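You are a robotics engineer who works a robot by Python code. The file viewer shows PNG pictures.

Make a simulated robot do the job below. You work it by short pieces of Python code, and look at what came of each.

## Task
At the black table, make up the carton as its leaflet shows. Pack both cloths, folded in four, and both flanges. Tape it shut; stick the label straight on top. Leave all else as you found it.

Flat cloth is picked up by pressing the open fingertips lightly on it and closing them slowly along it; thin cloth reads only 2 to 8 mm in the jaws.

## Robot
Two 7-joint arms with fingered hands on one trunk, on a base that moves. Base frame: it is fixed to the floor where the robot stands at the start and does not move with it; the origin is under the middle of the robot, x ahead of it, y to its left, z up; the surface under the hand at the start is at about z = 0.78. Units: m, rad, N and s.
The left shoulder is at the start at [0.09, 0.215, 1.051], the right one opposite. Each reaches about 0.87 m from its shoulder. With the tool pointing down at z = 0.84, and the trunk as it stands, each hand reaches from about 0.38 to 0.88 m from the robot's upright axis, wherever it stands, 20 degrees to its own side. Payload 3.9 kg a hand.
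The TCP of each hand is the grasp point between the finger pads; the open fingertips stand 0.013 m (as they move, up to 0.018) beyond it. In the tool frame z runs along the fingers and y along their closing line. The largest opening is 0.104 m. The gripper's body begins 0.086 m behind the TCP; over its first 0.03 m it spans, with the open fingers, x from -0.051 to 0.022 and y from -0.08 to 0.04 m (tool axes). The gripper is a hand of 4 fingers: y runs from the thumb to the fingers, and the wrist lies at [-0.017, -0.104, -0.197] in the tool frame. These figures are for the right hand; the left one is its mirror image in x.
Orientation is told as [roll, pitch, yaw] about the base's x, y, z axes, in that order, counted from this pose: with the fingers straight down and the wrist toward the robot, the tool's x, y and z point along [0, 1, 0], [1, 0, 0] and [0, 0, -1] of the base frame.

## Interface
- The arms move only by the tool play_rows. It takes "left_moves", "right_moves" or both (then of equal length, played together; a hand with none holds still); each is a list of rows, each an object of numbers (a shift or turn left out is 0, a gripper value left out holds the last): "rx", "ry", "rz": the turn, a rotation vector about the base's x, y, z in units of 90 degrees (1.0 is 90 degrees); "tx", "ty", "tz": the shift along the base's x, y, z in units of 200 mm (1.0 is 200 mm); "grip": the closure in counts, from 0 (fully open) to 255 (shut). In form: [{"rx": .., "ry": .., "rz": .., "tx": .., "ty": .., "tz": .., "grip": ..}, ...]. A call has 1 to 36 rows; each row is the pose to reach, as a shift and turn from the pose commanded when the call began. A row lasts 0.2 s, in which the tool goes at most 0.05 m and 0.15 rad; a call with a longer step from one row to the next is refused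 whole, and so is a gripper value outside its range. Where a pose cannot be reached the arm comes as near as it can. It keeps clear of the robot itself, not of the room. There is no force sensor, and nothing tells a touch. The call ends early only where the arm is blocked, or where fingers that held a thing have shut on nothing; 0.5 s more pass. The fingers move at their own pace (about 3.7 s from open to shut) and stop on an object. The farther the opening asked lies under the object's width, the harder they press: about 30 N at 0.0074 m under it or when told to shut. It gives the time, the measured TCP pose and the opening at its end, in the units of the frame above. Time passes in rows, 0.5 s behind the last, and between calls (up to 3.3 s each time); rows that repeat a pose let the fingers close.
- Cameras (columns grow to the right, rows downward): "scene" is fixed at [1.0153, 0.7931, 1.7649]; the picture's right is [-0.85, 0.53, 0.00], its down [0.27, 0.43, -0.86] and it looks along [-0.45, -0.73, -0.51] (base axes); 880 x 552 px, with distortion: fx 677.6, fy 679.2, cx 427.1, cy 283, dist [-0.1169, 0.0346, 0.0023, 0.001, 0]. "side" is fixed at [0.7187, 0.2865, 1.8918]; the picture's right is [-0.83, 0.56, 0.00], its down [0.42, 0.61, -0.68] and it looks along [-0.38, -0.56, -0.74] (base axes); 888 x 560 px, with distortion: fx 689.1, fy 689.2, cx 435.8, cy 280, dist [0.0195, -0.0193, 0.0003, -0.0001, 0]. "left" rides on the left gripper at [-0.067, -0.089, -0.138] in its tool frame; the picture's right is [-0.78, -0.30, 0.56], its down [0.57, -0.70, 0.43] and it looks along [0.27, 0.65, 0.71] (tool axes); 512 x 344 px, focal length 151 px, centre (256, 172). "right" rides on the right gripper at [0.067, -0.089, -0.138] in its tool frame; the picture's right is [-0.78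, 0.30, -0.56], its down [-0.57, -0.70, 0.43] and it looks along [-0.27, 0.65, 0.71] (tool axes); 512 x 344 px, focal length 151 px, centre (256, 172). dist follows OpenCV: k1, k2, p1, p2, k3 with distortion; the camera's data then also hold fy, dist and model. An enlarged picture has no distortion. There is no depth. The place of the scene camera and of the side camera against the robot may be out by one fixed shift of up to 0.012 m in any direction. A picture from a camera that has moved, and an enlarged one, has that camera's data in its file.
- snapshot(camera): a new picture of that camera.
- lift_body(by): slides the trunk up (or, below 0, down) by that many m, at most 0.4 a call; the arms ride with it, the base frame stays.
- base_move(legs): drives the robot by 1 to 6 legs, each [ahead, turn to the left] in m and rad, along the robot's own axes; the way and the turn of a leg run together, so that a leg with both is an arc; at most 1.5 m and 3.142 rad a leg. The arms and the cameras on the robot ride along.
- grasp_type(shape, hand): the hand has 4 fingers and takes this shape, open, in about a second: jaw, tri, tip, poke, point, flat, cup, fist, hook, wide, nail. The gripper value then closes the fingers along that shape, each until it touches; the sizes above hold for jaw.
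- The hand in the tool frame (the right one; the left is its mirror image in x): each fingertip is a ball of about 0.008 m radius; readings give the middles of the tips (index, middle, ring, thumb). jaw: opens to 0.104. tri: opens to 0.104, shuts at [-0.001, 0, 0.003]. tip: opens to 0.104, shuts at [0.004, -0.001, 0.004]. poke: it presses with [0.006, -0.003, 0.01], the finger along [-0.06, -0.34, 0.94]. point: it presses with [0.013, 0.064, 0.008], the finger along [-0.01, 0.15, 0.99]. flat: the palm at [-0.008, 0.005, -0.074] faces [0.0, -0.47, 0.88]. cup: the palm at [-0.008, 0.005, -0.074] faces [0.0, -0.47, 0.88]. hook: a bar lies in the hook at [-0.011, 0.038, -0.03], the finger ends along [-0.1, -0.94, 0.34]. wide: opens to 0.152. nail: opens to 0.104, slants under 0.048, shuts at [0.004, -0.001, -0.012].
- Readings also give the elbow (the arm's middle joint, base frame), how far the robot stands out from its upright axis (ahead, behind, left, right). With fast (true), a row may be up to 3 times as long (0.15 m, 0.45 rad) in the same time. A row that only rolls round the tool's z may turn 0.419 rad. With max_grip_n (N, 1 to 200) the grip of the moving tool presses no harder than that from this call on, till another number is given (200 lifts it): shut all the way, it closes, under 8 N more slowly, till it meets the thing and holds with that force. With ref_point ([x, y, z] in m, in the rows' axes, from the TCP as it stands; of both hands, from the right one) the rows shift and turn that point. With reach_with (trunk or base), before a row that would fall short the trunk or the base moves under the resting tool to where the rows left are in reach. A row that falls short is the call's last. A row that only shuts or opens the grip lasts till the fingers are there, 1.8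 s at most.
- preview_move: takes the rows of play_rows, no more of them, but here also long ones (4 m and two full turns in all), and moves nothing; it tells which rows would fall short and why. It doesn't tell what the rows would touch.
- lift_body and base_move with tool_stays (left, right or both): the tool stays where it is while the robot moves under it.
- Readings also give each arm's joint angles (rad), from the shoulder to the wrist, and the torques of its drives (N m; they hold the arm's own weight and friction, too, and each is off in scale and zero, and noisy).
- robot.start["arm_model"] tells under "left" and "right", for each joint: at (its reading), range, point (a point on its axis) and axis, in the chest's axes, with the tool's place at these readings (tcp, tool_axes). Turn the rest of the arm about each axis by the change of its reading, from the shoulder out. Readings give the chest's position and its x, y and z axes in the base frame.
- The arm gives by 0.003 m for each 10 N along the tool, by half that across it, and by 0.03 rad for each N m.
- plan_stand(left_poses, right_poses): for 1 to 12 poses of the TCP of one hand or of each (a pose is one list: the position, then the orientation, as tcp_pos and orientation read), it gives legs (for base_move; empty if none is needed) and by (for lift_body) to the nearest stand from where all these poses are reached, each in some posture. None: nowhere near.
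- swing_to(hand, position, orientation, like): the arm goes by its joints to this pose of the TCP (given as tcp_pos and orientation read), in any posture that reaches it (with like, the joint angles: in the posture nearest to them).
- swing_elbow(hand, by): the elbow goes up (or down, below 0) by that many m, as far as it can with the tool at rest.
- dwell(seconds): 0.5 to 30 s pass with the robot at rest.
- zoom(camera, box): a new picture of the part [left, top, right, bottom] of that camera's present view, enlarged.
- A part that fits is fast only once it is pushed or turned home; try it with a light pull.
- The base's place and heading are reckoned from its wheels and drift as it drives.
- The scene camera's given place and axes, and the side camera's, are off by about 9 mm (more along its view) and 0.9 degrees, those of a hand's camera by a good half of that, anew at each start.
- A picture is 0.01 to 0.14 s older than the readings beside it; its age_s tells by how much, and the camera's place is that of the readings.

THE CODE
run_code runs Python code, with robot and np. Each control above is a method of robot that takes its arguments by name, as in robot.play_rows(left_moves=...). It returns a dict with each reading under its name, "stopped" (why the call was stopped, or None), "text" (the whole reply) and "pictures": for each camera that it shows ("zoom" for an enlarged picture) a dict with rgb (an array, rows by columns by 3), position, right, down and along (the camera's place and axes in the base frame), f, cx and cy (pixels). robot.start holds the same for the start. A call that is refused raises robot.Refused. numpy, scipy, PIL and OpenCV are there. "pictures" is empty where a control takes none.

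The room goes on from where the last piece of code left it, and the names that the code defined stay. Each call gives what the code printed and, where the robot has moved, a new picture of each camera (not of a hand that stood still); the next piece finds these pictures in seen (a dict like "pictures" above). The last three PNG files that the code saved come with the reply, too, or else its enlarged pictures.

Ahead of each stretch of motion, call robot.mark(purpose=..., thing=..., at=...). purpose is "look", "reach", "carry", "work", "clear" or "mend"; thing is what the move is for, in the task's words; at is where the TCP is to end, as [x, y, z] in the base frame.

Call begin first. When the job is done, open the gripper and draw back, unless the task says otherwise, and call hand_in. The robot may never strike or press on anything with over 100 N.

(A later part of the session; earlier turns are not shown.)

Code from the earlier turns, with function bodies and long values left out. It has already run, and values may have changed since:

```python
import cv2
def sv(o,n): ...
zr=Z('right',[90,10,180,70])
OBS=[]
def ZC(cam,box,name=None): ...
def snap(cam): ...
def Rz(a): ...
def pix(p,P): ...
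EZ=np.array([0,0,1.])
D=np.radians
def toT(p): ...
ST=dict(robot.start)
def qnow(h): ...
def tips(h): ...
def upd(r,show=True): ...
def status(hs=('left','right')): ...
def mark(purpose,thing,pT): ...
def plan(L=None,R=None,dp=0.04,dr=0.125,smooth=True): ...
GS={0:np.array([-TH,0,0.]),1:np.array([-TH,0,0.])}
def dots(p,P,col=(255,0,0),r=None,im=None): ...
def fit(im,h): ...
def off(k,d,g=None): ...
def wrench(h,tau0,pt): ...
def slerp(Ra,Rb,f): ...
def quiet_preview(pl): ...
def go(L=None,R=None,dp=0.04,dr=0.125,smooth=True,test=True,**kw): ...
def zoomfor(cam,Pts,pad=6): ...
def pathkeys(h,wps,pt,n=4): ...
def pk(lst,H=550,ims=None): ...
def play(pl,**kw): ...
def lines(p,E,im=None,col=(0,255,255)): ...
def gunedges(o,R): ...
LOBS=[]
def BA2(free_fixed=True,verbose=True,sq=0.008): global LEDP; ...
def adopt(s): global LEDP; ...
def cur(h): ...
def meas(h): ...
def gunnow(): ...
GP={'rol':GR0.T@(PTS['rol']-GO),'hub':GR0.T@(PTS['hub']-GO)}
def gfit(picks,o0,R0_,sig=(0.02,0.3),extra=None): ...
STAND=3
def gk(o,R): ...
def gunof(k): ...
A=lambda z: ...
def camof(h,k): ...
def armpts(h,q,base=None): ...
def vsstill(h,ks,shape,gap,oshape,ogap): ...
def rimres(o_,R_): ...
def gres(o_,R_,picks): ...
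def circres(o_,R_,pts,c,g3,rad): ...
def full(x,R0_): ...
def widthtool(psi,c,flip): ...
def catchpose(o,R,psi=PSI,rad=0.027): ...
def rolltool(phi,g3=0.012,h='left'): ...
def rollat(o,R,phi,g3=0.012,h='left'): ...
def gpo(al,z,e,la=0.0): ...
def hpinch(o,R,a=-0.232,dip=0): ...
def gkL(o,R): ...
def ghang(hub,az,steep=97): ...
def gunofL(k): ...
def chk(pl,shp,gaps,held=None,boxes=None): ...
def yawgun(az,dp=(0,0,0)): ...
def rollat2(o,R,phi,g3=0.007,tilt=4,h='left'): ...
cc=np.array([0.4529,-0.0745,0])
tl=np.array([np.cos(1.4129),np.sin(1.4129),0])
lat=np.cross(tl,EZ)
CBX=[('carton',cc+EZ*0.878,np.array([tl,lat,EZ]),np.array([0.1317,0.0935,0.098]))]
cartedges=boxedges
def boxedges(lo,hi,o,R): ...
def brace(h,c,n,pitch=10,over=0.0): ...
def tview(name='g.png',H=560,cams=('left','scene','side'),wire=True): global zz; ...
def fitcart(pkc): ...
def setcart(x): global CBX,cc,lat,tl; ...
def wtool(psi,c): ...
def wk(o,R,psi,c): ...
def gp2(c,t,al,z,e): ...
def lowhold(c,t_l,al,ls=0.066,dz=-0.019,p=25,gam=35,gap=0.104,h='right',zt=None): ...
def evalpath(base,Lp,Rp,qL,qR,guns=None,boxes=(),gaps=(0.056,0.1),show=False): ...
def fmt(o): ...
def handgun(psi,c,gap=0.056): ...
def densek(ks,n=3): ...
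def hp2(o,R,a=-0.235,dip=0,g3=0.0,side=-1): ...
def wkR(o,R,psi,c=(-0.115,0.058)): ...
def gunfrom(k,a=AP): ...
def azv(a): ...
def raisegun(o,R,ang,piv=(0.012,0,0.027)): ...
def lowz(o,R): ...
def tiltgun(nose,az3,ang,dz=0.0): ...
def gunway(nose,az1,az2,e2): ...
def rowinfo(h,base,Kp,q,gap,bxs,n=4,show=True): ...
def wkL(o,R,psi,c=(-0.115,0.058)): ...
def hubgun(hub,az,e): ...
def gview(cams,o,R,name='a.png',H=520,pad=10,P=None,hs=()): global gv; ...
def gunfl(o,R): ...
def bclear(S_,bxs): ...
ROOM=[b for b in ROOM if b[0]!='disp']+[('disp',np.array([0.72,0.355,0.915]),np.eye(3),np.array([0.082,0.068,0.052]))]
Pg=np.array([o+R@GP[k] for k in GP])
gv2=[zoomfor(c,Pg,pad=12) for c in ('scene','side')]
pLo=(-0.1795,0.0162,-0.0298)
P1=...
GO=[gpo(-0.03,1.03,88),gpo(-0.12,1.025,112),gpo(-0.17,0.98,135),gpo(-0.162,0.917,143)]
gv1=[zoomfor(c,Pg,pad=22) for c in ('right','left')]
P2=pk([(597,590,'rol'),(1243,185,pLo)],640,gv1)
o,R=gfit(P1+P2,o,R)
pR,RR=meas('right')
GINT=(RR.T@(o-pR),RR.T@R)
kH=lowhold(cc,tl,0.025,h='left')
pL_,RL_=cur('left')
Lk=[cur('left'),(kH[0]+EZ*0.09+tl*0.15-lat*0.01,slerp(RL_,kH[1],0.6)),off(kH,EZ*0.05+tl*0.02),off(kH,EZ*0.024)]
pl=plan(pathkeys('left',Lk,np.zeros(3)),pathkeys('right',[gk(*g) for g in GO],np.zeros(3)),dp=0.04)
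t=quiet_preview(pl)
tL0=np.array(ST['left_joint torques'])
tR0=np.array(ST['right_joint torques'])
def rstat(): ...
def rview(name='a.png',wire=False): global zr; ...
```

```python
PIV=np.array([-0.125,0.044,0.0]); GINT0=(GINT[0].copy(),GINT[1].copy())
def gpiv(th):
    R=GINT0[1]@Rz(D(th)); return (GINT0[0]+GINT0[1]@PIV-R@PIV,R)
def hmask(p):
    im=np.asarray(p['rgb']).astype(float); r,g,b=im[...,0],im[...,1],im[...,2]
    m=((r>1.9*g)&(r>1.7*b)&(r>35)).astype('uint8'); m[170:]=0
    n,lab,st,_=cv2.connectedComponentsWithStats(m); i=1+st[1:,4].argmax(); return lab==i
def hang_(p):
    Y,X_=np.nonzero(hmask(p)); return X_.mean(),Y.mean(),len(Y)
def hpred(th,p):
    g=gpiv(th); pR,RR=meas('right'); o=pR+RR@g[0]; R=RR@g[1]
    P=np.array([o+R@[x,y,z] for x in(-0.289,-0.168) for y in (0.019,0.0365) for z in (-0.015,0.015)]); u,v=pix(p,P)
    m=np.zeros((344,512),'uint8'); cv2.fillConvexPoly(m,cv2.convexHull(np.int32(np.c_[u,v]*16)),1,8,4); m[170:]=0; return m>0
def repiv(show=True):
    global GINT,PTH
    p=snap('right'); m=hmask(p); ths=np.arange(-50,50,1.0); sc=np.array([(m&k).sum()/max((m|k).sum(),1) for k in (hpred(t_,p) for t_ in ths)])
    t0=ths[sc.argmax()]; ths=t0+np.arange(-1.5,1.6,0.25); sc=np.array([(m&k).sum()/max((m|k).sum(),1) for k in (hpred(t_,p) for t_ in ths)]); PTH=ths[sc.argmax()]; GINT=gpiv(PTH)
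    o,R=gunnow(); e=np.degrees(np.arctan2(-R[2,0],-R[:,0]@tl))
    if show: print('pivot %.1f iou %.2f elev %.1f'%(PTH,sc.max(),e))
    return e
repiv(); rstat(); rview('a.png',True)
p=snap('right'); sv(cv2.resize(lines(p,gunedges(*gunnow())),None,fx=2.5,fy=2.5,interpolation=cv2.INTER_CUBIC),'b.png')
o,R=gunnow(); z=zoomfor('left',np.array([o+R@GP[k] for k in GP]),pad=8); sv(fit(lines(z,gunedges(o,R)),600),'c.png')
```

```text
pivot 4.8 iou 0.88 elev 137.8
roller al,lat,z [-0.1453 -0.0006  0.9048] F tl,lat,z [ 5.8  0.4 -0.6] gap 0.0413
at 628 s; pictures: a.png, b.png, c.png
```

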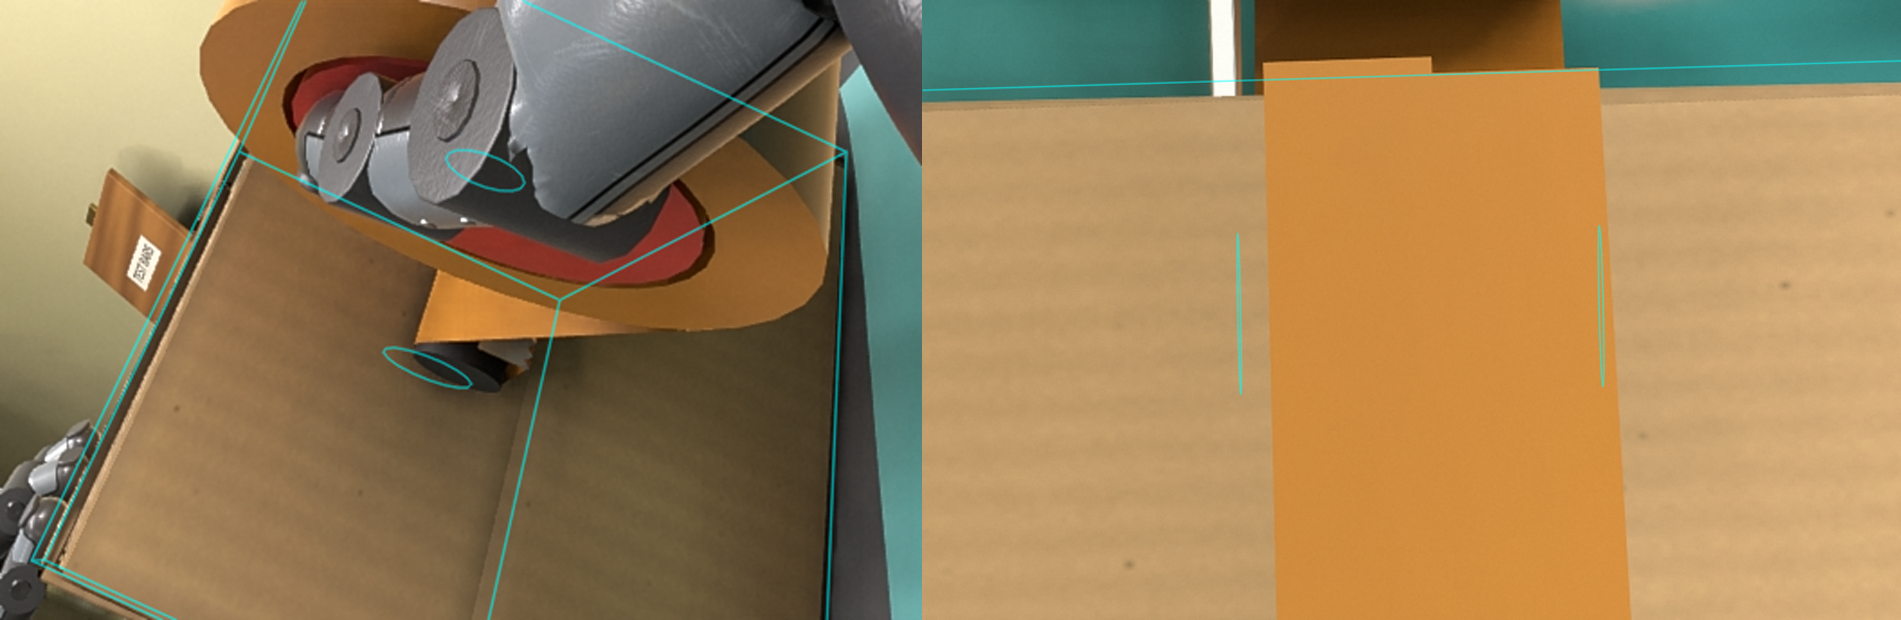

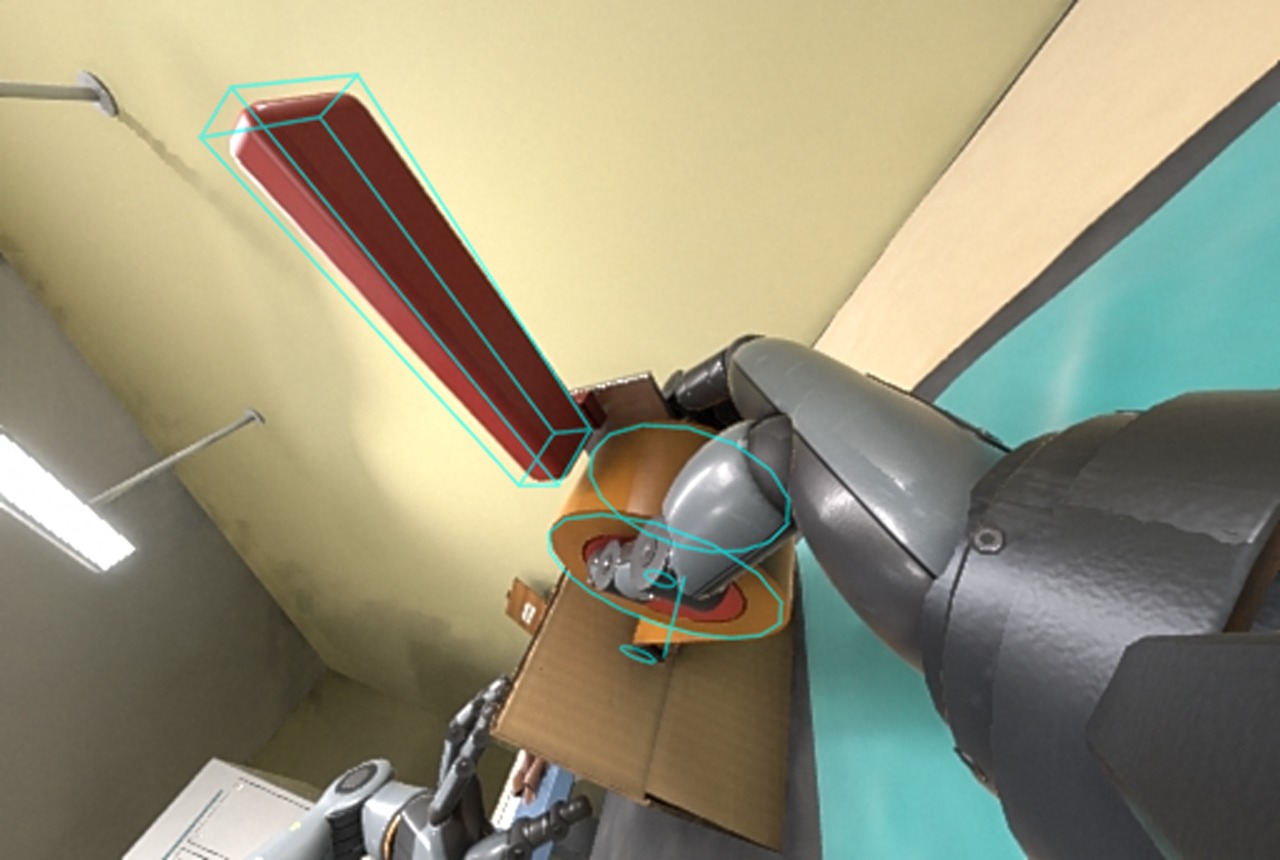

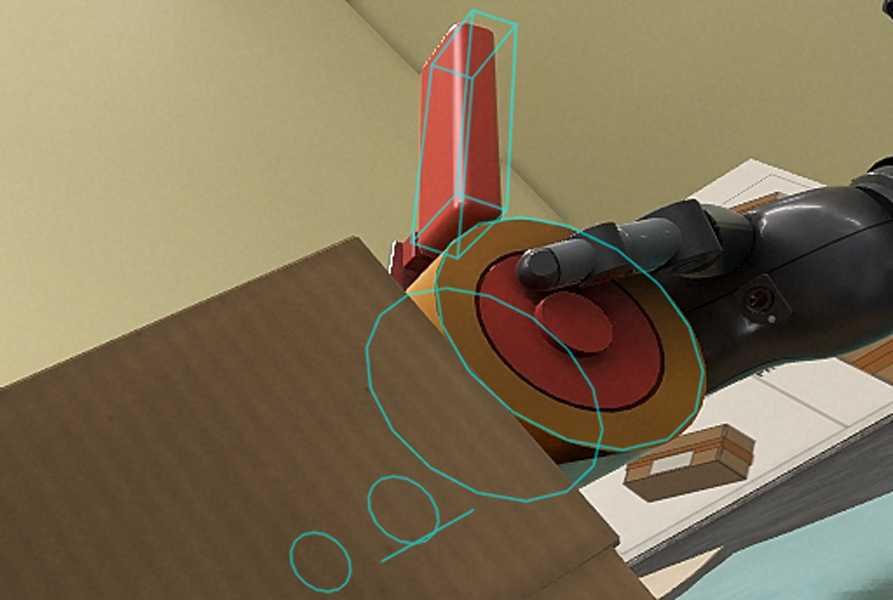

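```python
def repiv(show=True,bias=4.0):
    global GINT,PTH
    p=snap('right'); m=hmask(p); sc_=lambda ths:np.array([(m&k).sum()/max((m|k).sum(),1) for k in (hpred(t_,p) for t_ in ths)])
    ths=np.arange(-50,50,1.0); t0=ths[sc_(ths).argmax()]; ths=t0+np.arange(-1.5,1.6,0.25); sc=sc_(ths); PTH=ths[sc.argmax()]+bias; GINT=gpiv(PTH)
    o,R=gunnow(); e=np.degrees(np.arctan2(-R[2,0],-R[:,0]@tl))
    if show: print('pivot %.1f iou %.2f elev %.1f'%(PTH,sc.max(),e))
    return e
def gcmd():
    o,R=gunof(cur('right')); return (o-cc)@tl,o[2],np.degrees(np.arctan2(-R[2,0],-R[:,0]@tl))
repiv(); al,z,e=gcmd(); print(al,z,e)
ks=[gk(*gpo(al,z+0.012,e+4)),gk(*gpo(al,z+0.032,e+13))]
pl=plan(None,ks,dp=0.008,dr=0.04); chk(pl,{'left':'jaw','right':'jaw'},{'left':0.104,'right':0.045},'right',ROOM); t=quiet_preview(pl); assert t.startswith('every row'),t
play(pl); repiv(); rstat(); status(('right',)); rview('a.png')
```

```text
pivot 8.8 iou 0.88 elev 133.8
-0.14551656102203314 0.8962644102669207 134.25423227585497
right n 7 ik 0.0000 m 0.47 [ 0.1  0.3  0.7  1.2  2.2 -1.5  0.2] box [(16, 6, 'table'), (19, 5, 'table'), (25, 4, 'table'), (31, 3, 'table')]
arms [263, 265, 266, 268, 269, 265, 261]
gun-other [194, 192, 190, 189, 188, 187, 187]
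gun-box [(98, 0, 'table'), (100, 1, 'table'), (101, 2, 'table')]
pivot 9.5 iou 0.85 elev 146.2
roller al,lat,z [-0.1488 -0.001   0.9266] F tl,lat,z [ 6.5 -0.1  0.8] gap 0.0413
t 630.1 base [-0.067  0.084 -0.089  1.211]
right tcp [ 0.4104 -0.3513  0.9579] err [-1.7 -2.7  0.7] mm [-0.3 -0.3 -0. ] gap 0.0413 q [ 0.1   0.44  0.56  1.12  2.34 -1.48  0.17] tau [12.44, 9.1, 2.83, 8.67, 2.15, -0.71, 0.12]
at 630 s; pictures: scene, right, side, a.png
```

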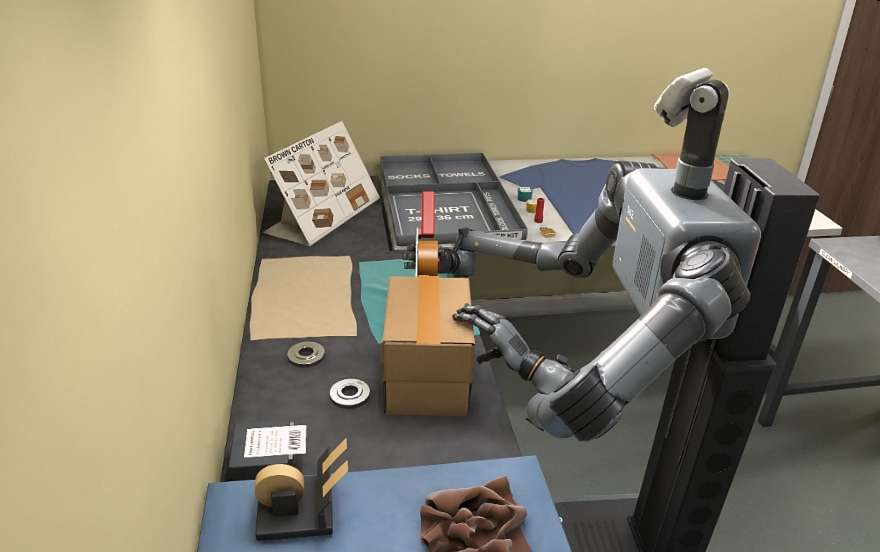

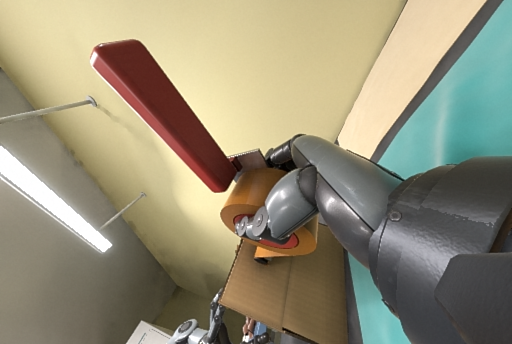

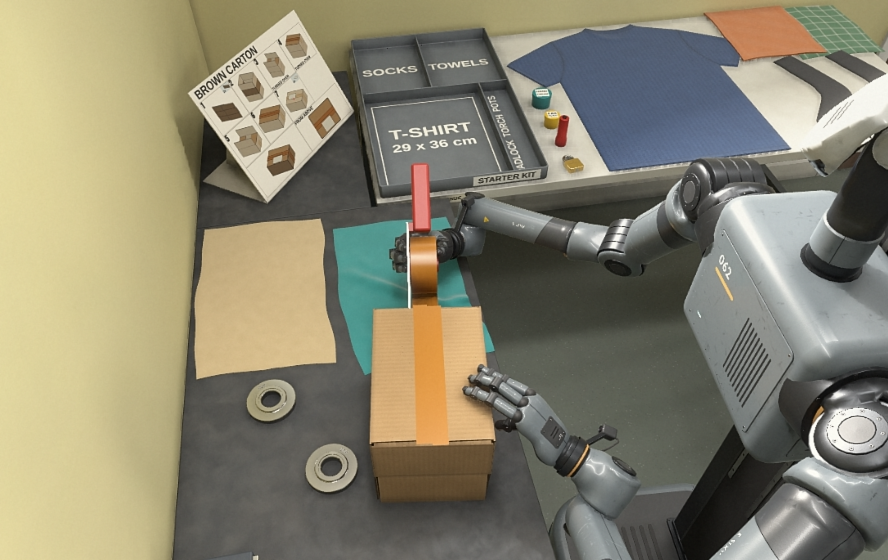

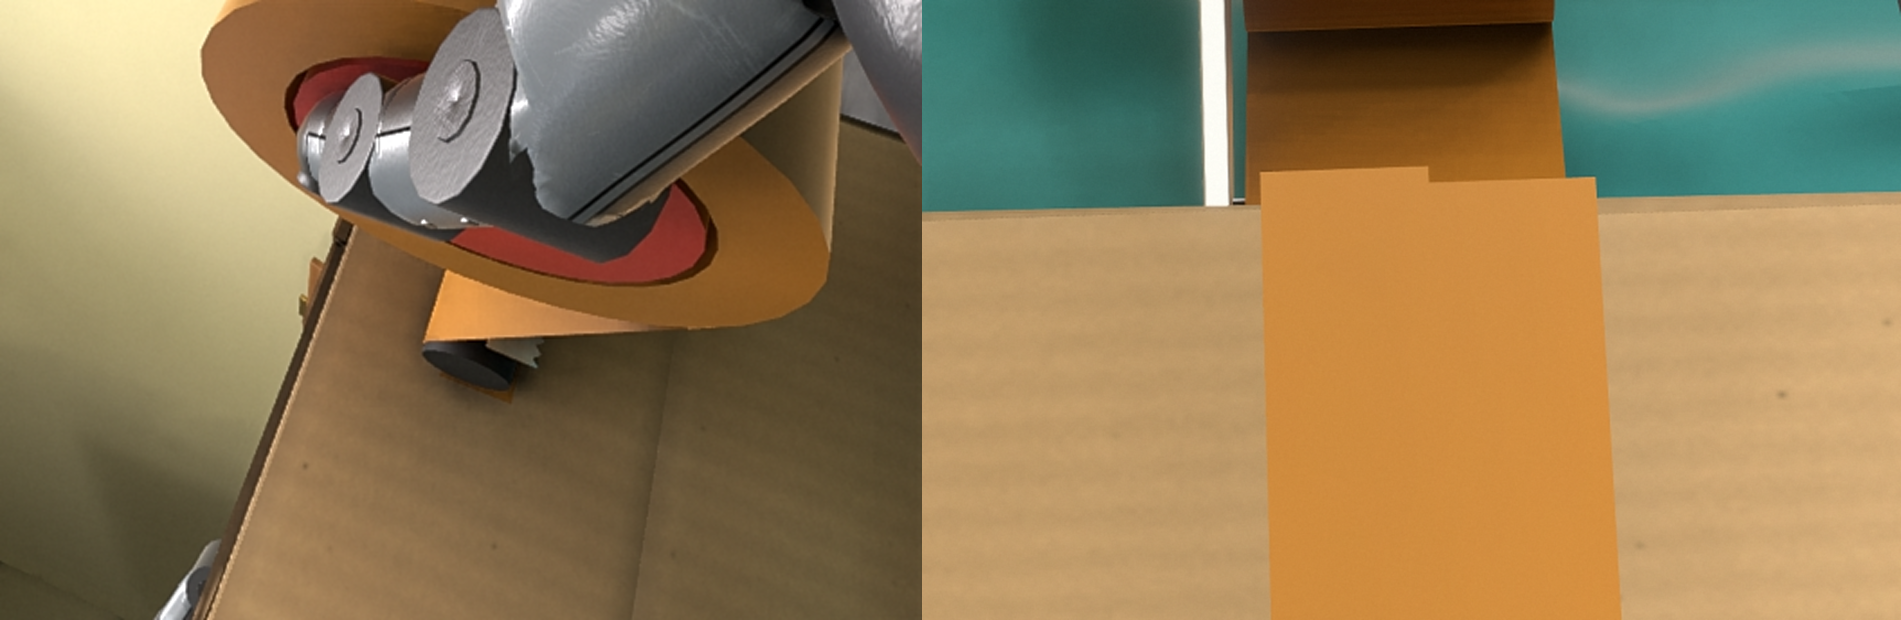

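```python
al,z,e=gcmd(); print(al,z,e)
ks=[gk(*gpo(al+0.0003,0.945,147)),gk(*gpo(al+0.0005,0.966,145))]
go(None,ks,dp=0.008,dr=0.04); repiv(); rstat(); status(('right',)); rview('a.png')
```

```text
-0.14578492832719753 0.926618970858119 146.51971244660453
pivot 11.5 iou 0.86 elev 142.9
roller al,lat,z [-0.1494 -0.0012  0.9622] F tl,lat,z [5.4 0.1 0.6] gap 0.0413
t 632.0 base [-0.067  0.084 -0.089  1.211]
right tcp [ 0.4097 -0.3496  1.001 ] err [-2.6 -2.5  0.9] mm [-0.2 -0.1 -0.4] gap 0.0413 q [ 0.04  0.45  0.56  1.32  2.35 -1.38  0.27] tau [11.62, 9.1, 3.32, 8.99, 2.29, -0.55, 0.1]
at 632 s; pictures: scene, right, side, a.png
```

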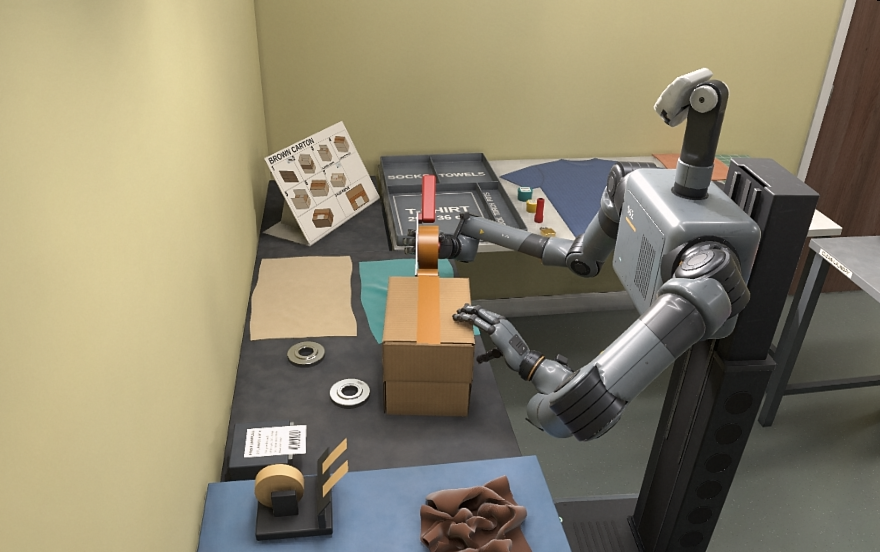

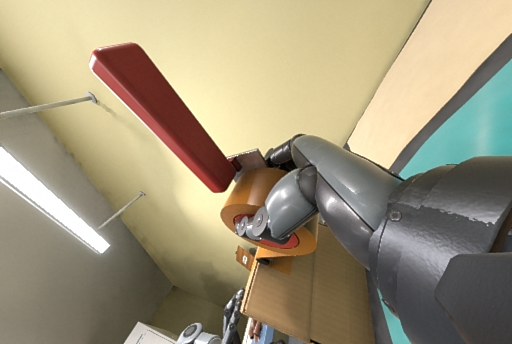

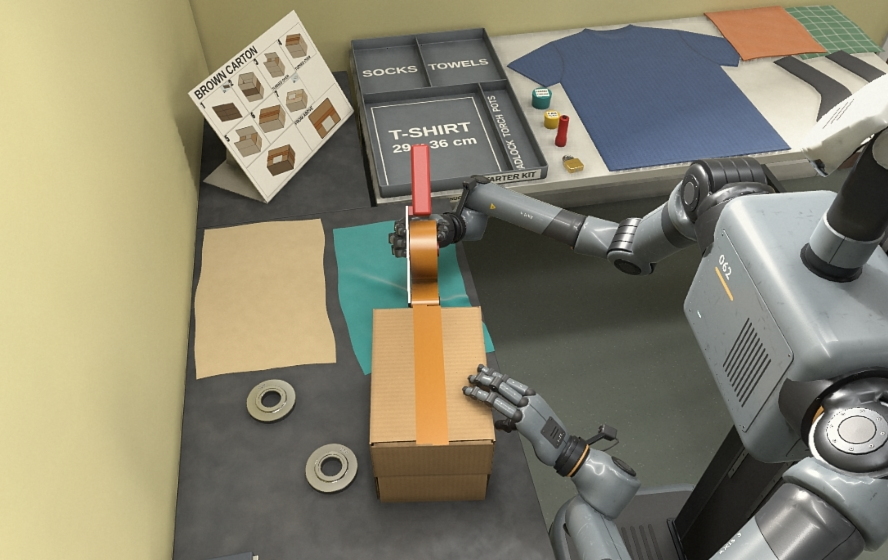

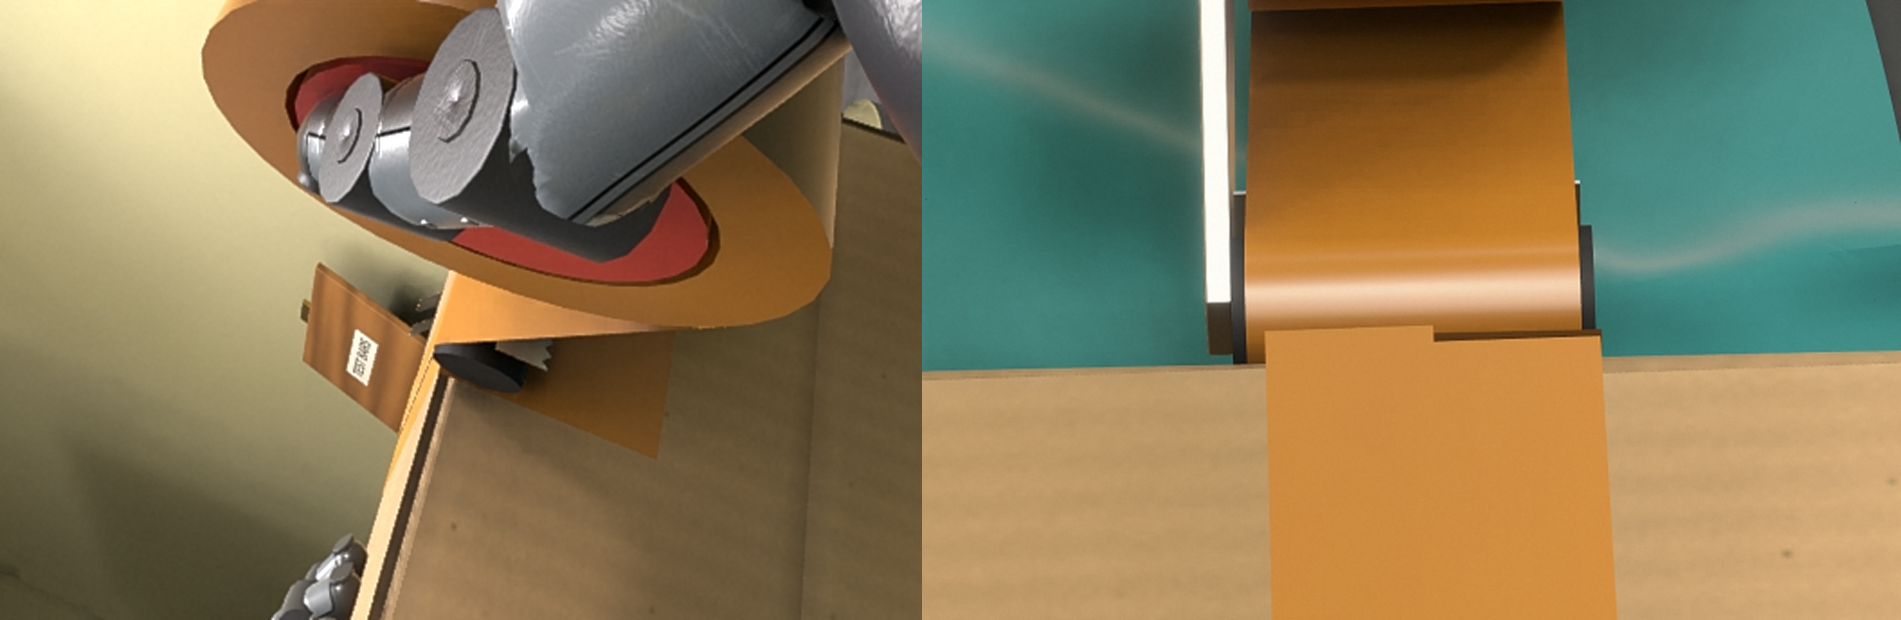

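```python
o,R=gunnow(); Pz=np.array([o+d for d in np.vstack([np.eye(3)*0.035,-np.eye(3)*0.035])])
zq=[zoomfor(c,Pz,pad=4) for c in ('scene','side','right','left')]
E=gunedges(o,R)[12:44]+cartedges(cc,tl,lat)
sv(np.hstack([fit(lines(z,E),600) for z in zq[:2]]),'a.png'); sv(np.hstack([fit(lines(z,E),600) for z in zq[2:]]),'b.png')
gview(('left','scene'),o,R,H=600,name='c.png')
```

```text
at 632 s; pictures: a.png, b.png, c.png
```

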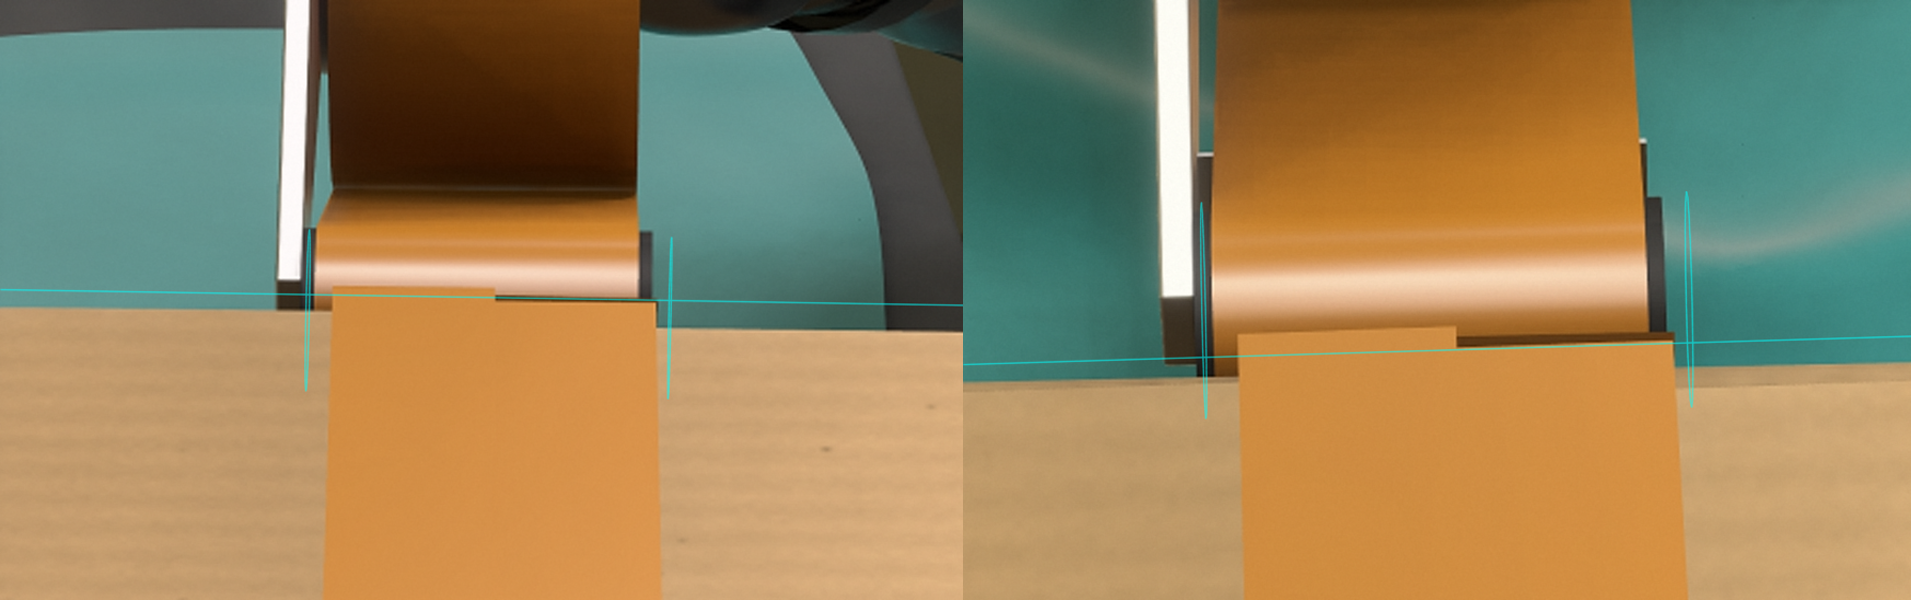

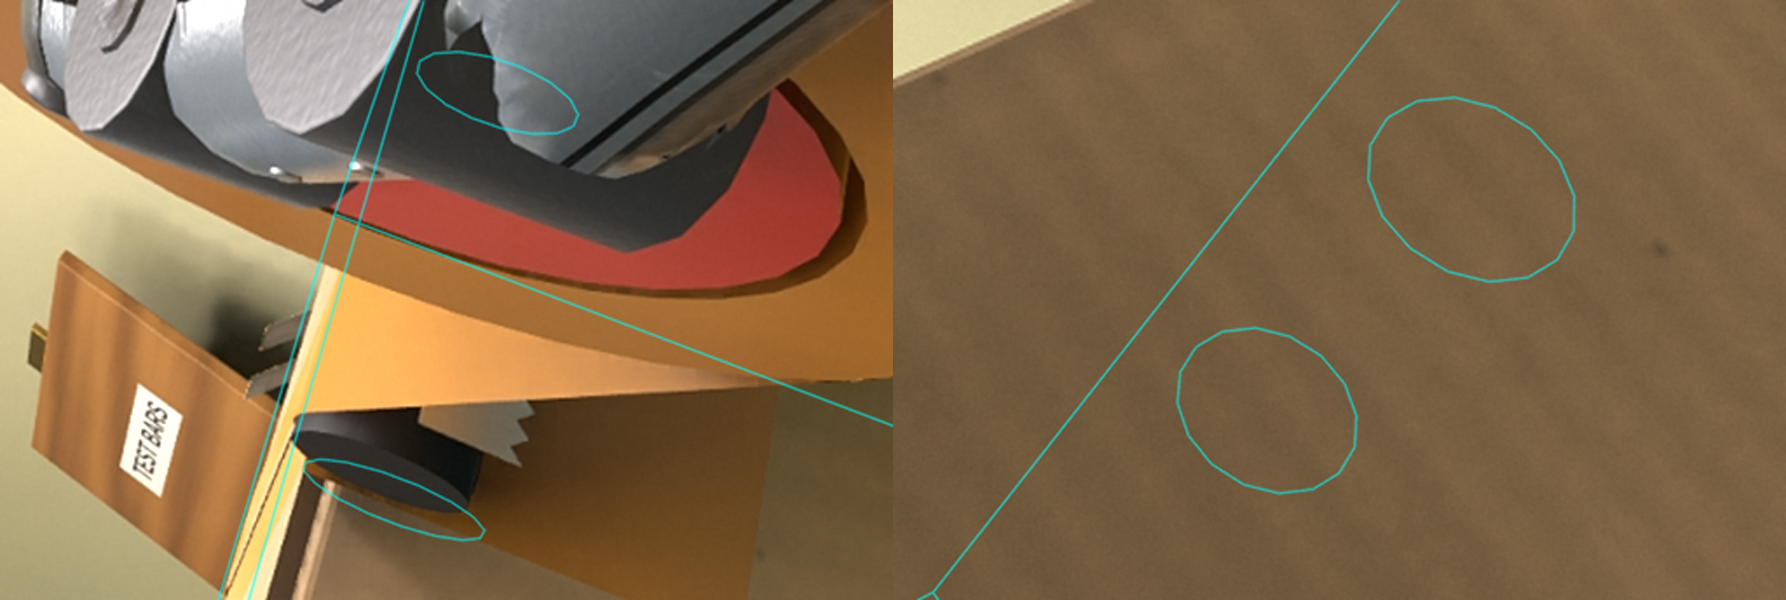

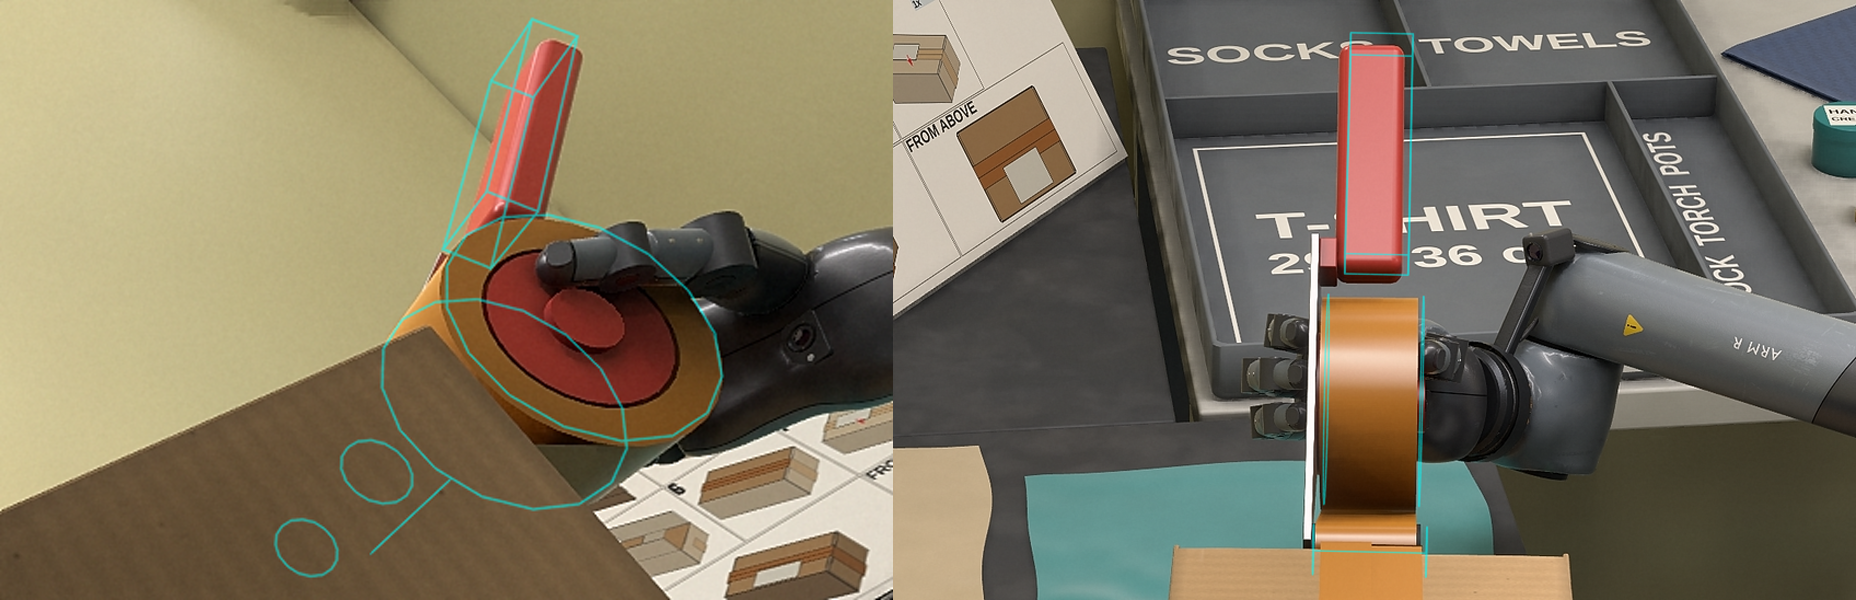

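```python
repiv.__defaults__=(True,2.5); repiv(); print(gcmd())
def arcpt(c,r,ang): return c[0]+r*np.cos(D(ang)),c[1]+r*np.sin(D(ang))
Wc,Fc=(-0.134,0.970),(-0.1255,0.9755)
CK=[arcpt(Wc,0.0103,180)+(141,),arcpt(Wc,0.0103,162)+(131,),arcpt(Wc,0.0103,143)+(118,),arcpt(Wc,0.0105,124)+(104,),arcpt(Fc,0.0108,123)+(98,),arcpt(Fc,0.0108,106)+(88,),arcpt(Fc,0.0108,90)+(80,),(-0.105,0.9863,77)]
ks=[gk(*gpo(*x)) for x in CK]
pl=plan(None,ks,dp=0.02,dr=0.09); chk(pl,{'left':'jaw','right':'jaw'},{'left':0.104,'right':0.045},'right',ROOM); t=quiet_preview(pl); assert t.startswith('every row'),t
mark('work','tape gun',ks[-1][0]); play(pl); repiv(); status(('right',)); print(np.round((meas('right')[0]-cur('right')[0])*1000,1))
o,R=gunnow(); print(np.round([(o-cc)@tl,(o-cc)@lat,o[2]],4)); rview('a.png')
```

```text
pivot 10.0 iou 0.86 elev 144.4
(np.float64(-0.14547336403372432), np.float64(0.9649298458919162), np.float64(144.51299533501327))
right n 15 ik 0.0000 m 0.26 [ 0.1  0.9  0.3  2.3  1.4 -1.1  0.9] box [(79, 0, 'table'), (108, 1, 'table'), (137, 2, 'table'), (165, 3, 'table')]
arms [271, 269, 267, 263, 260, 256, 251, 246, 239, 231, 225, 218, 210, 198, 192]
gun-other [183, 182, 182, 182, 181, 181, 180, 177, 171, 165, 160, 156, 150, 138, 131]
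gun-box [(153, 0, 'table'), (166, 1, 'table'), (178, 2, 'table')]
pivot 5.2 iou 0.77 elev 82.0
t 636.2 base [-0.067  0.084 -0.089  1.211]
right tcp [ 0.4347 -0.1955  1.121 ] err [-0.6 -0.3  0.8] mm [ 0.2 -0.2  0.1] gap 0.0409 q [-0.02  1.15  0.25  2.24  1.57 -0.94  0.91] tau [10.94, 9.12, 11.3, 2.67, -0.53, 1.74, 0.15]
[-0.6 -0.3  0.8]
[-0.0938 -0.0004  0.9887]
at 636 s; pictures: scene, right, side, a.png
```

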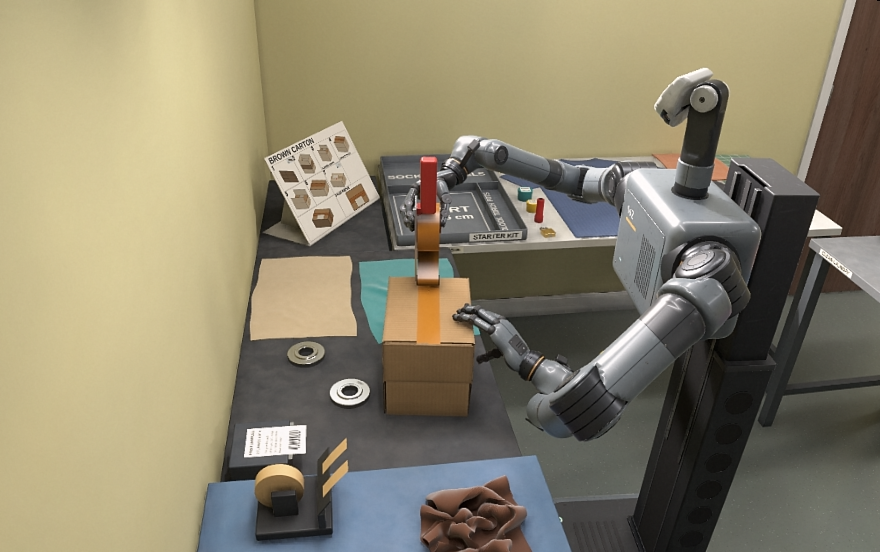

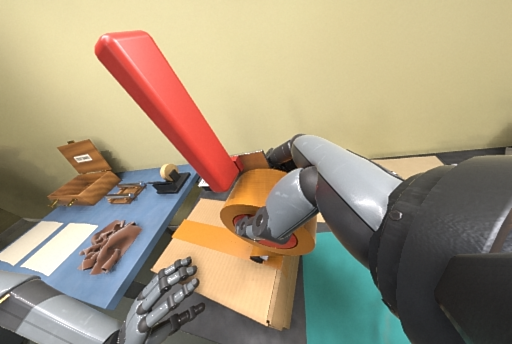

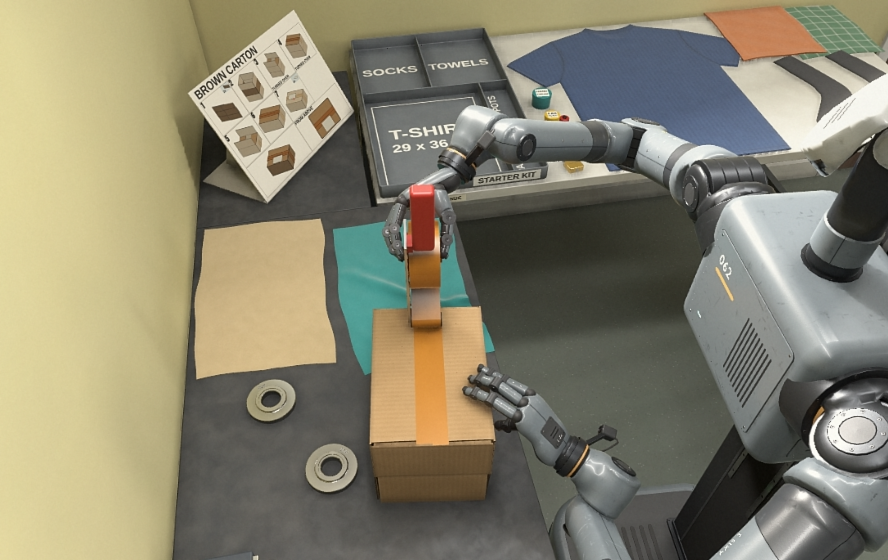

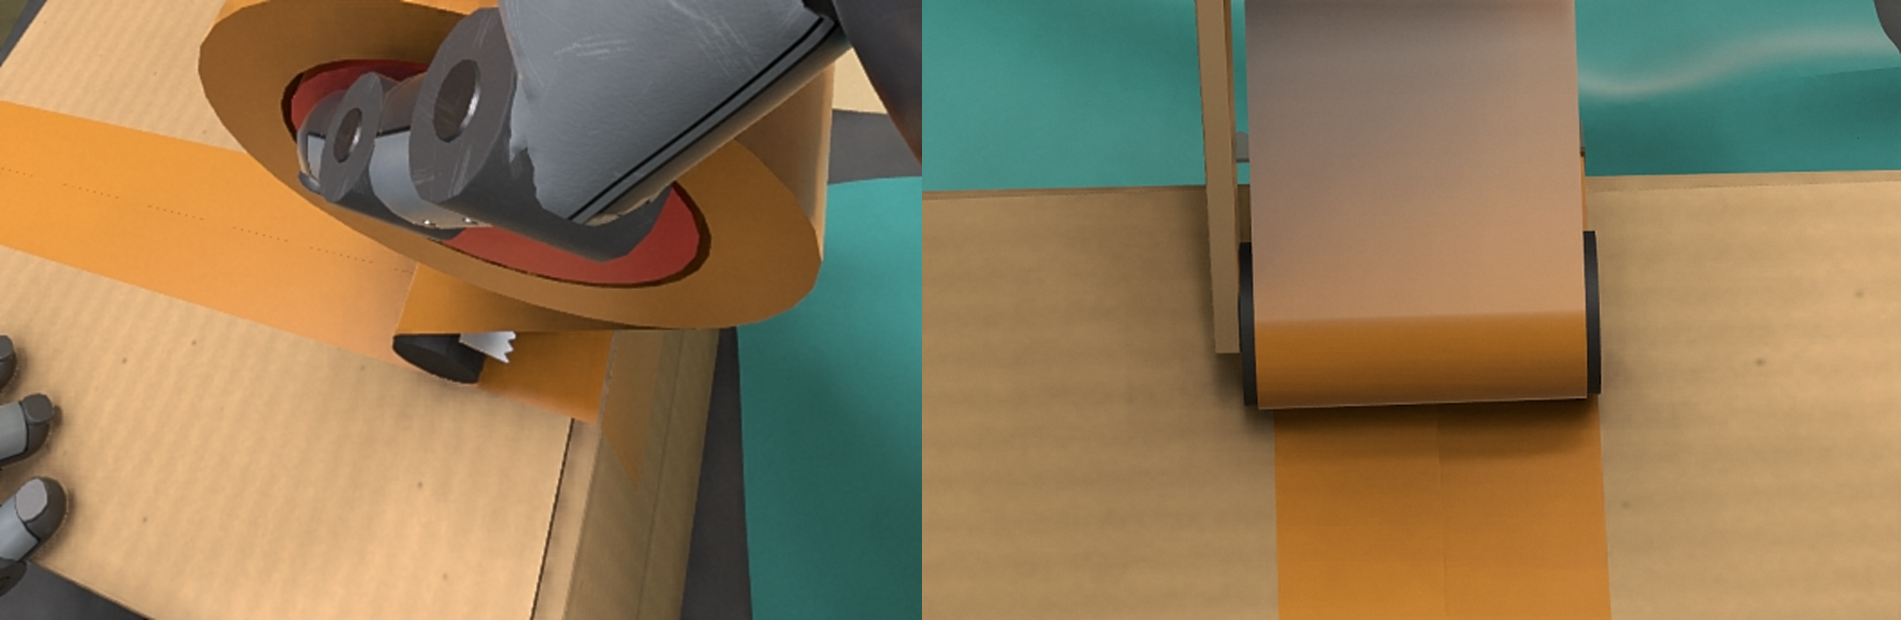

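```python
import time, inspect
status()
```

```text
t 636.2 base [-0.067  0.084 -0.089  1.211]
left tcp [ 0.3571 -0.0284  0.9244] err [-1.9 -1.4 13.8] mm [-1.4 -1.7 -0.1] gap 0.1039 q [ 1.01  0.72 -1.98  1.83 -1.31 -1.35  2.4 ] tau [2.52, 3.12, -5.75, 1.98, 2.8, 3.99, -0.44]
right tcp [ 0.4347 -0.1955  1.121 ] err [-0.6 -0.3  0.8] mm [ 0.2 -0.2  0.1] gap 0.0409 q [-0.02  1.15  0.25  2.24  1.57 -0.94  0.91] tau [10.94, 9.12, 11.3, 2.67, -0.53, 1.74, 0.15]
at 636 s; pictures: none, as the robot has not moved
```

```python
print(gcmd()); repiv(bias=2.5); print(gcmd()); rstat()
print(cc,tl,lat)
s=snap('scene'); s2=snap('side')
o,R=gunnow()
sv(np.hstack([fit(lines(s,gunedges(o,R)+cartedges(cc,tl,lat)),620),fit(lines(s2,gunedges(o,R)+cartedges(cc,tl,lat)),620)]),'a.png')
```

```text
(np.float64(-0.09397095135275388), np.float64(0.9878026347276525), np.float64(81.75947511098231))
pivot 5.2 iou 0.82 elev 82.0
(np.float64(-0.09397095135275388), np.float64(0.9878026347276525), np.float64(81.75947511098231))
roller al,lat,z [-0.0938 -0.0004  0.9887] F tl,lat,z [-7.7  5.4  8. ] gap 0.0409
[ 0.4492 -0.0736  0.    ] [0.1497 0.9887 0.    ] [ 0.9887 -0.1497  0.    ]
at 636 s; pictures: a.png
```

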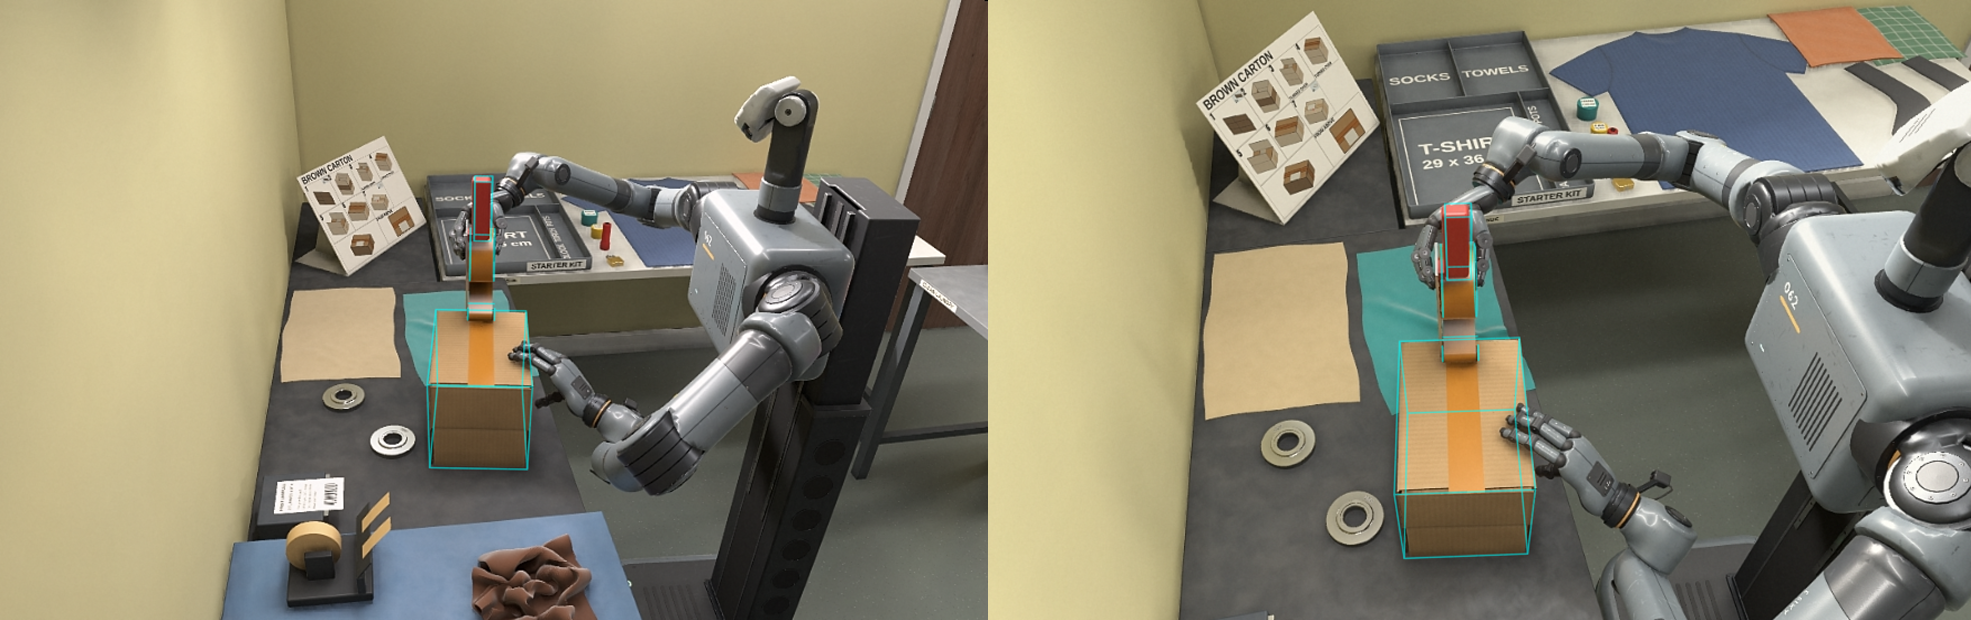

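```python
wps=[gk(*gpo(a_,z_,e_)) for a_,z_,e_ in [(-0.06,0.9862,74),(0.0,0.9858,64),(0.06,0.9858,56),(0.112,0.9858,50)]]
ks=pathkeys('right',wps,np.zeros(3))
pl=plan(None,ks,0.025,0.1)
chk(pl,{'left':'jaw','right':'jaw'},{'left':0.104,'right':0.041},held='right')
print(quiet_preview(pl)[:200])
```

```text
right n 13 ik 0.0000 m 0.14 [ 1.2  0.8 -0.9  2.1  0.8 -1.5  1.6] box [(272, 12, 'disp'), (282, 11, 'disp'), (301, 12, 'blue'), (302, 10, 'disp')]
arms [186, 174, 164, 156, 149, 143, 139, 135, 134, 135, 139, 146, 150]
gun-other [121, 108, 97, 88, 80, 74, 68, 66, 67, 72, 80, 89, 94]
gun-box [(191, 2, 'table'), (191, 3, 'table'), (191, 4, 'table')]
every row is in reach
right fingertips at the last pose, as now bent (base frame): [[0.502, -0.124, 1.114], [0.492, -0.141, 1.105], [0.481, -0.159, 1.103], [0.442, -0.1, 1.111]]
at 636 s; pictures: scene, side
```

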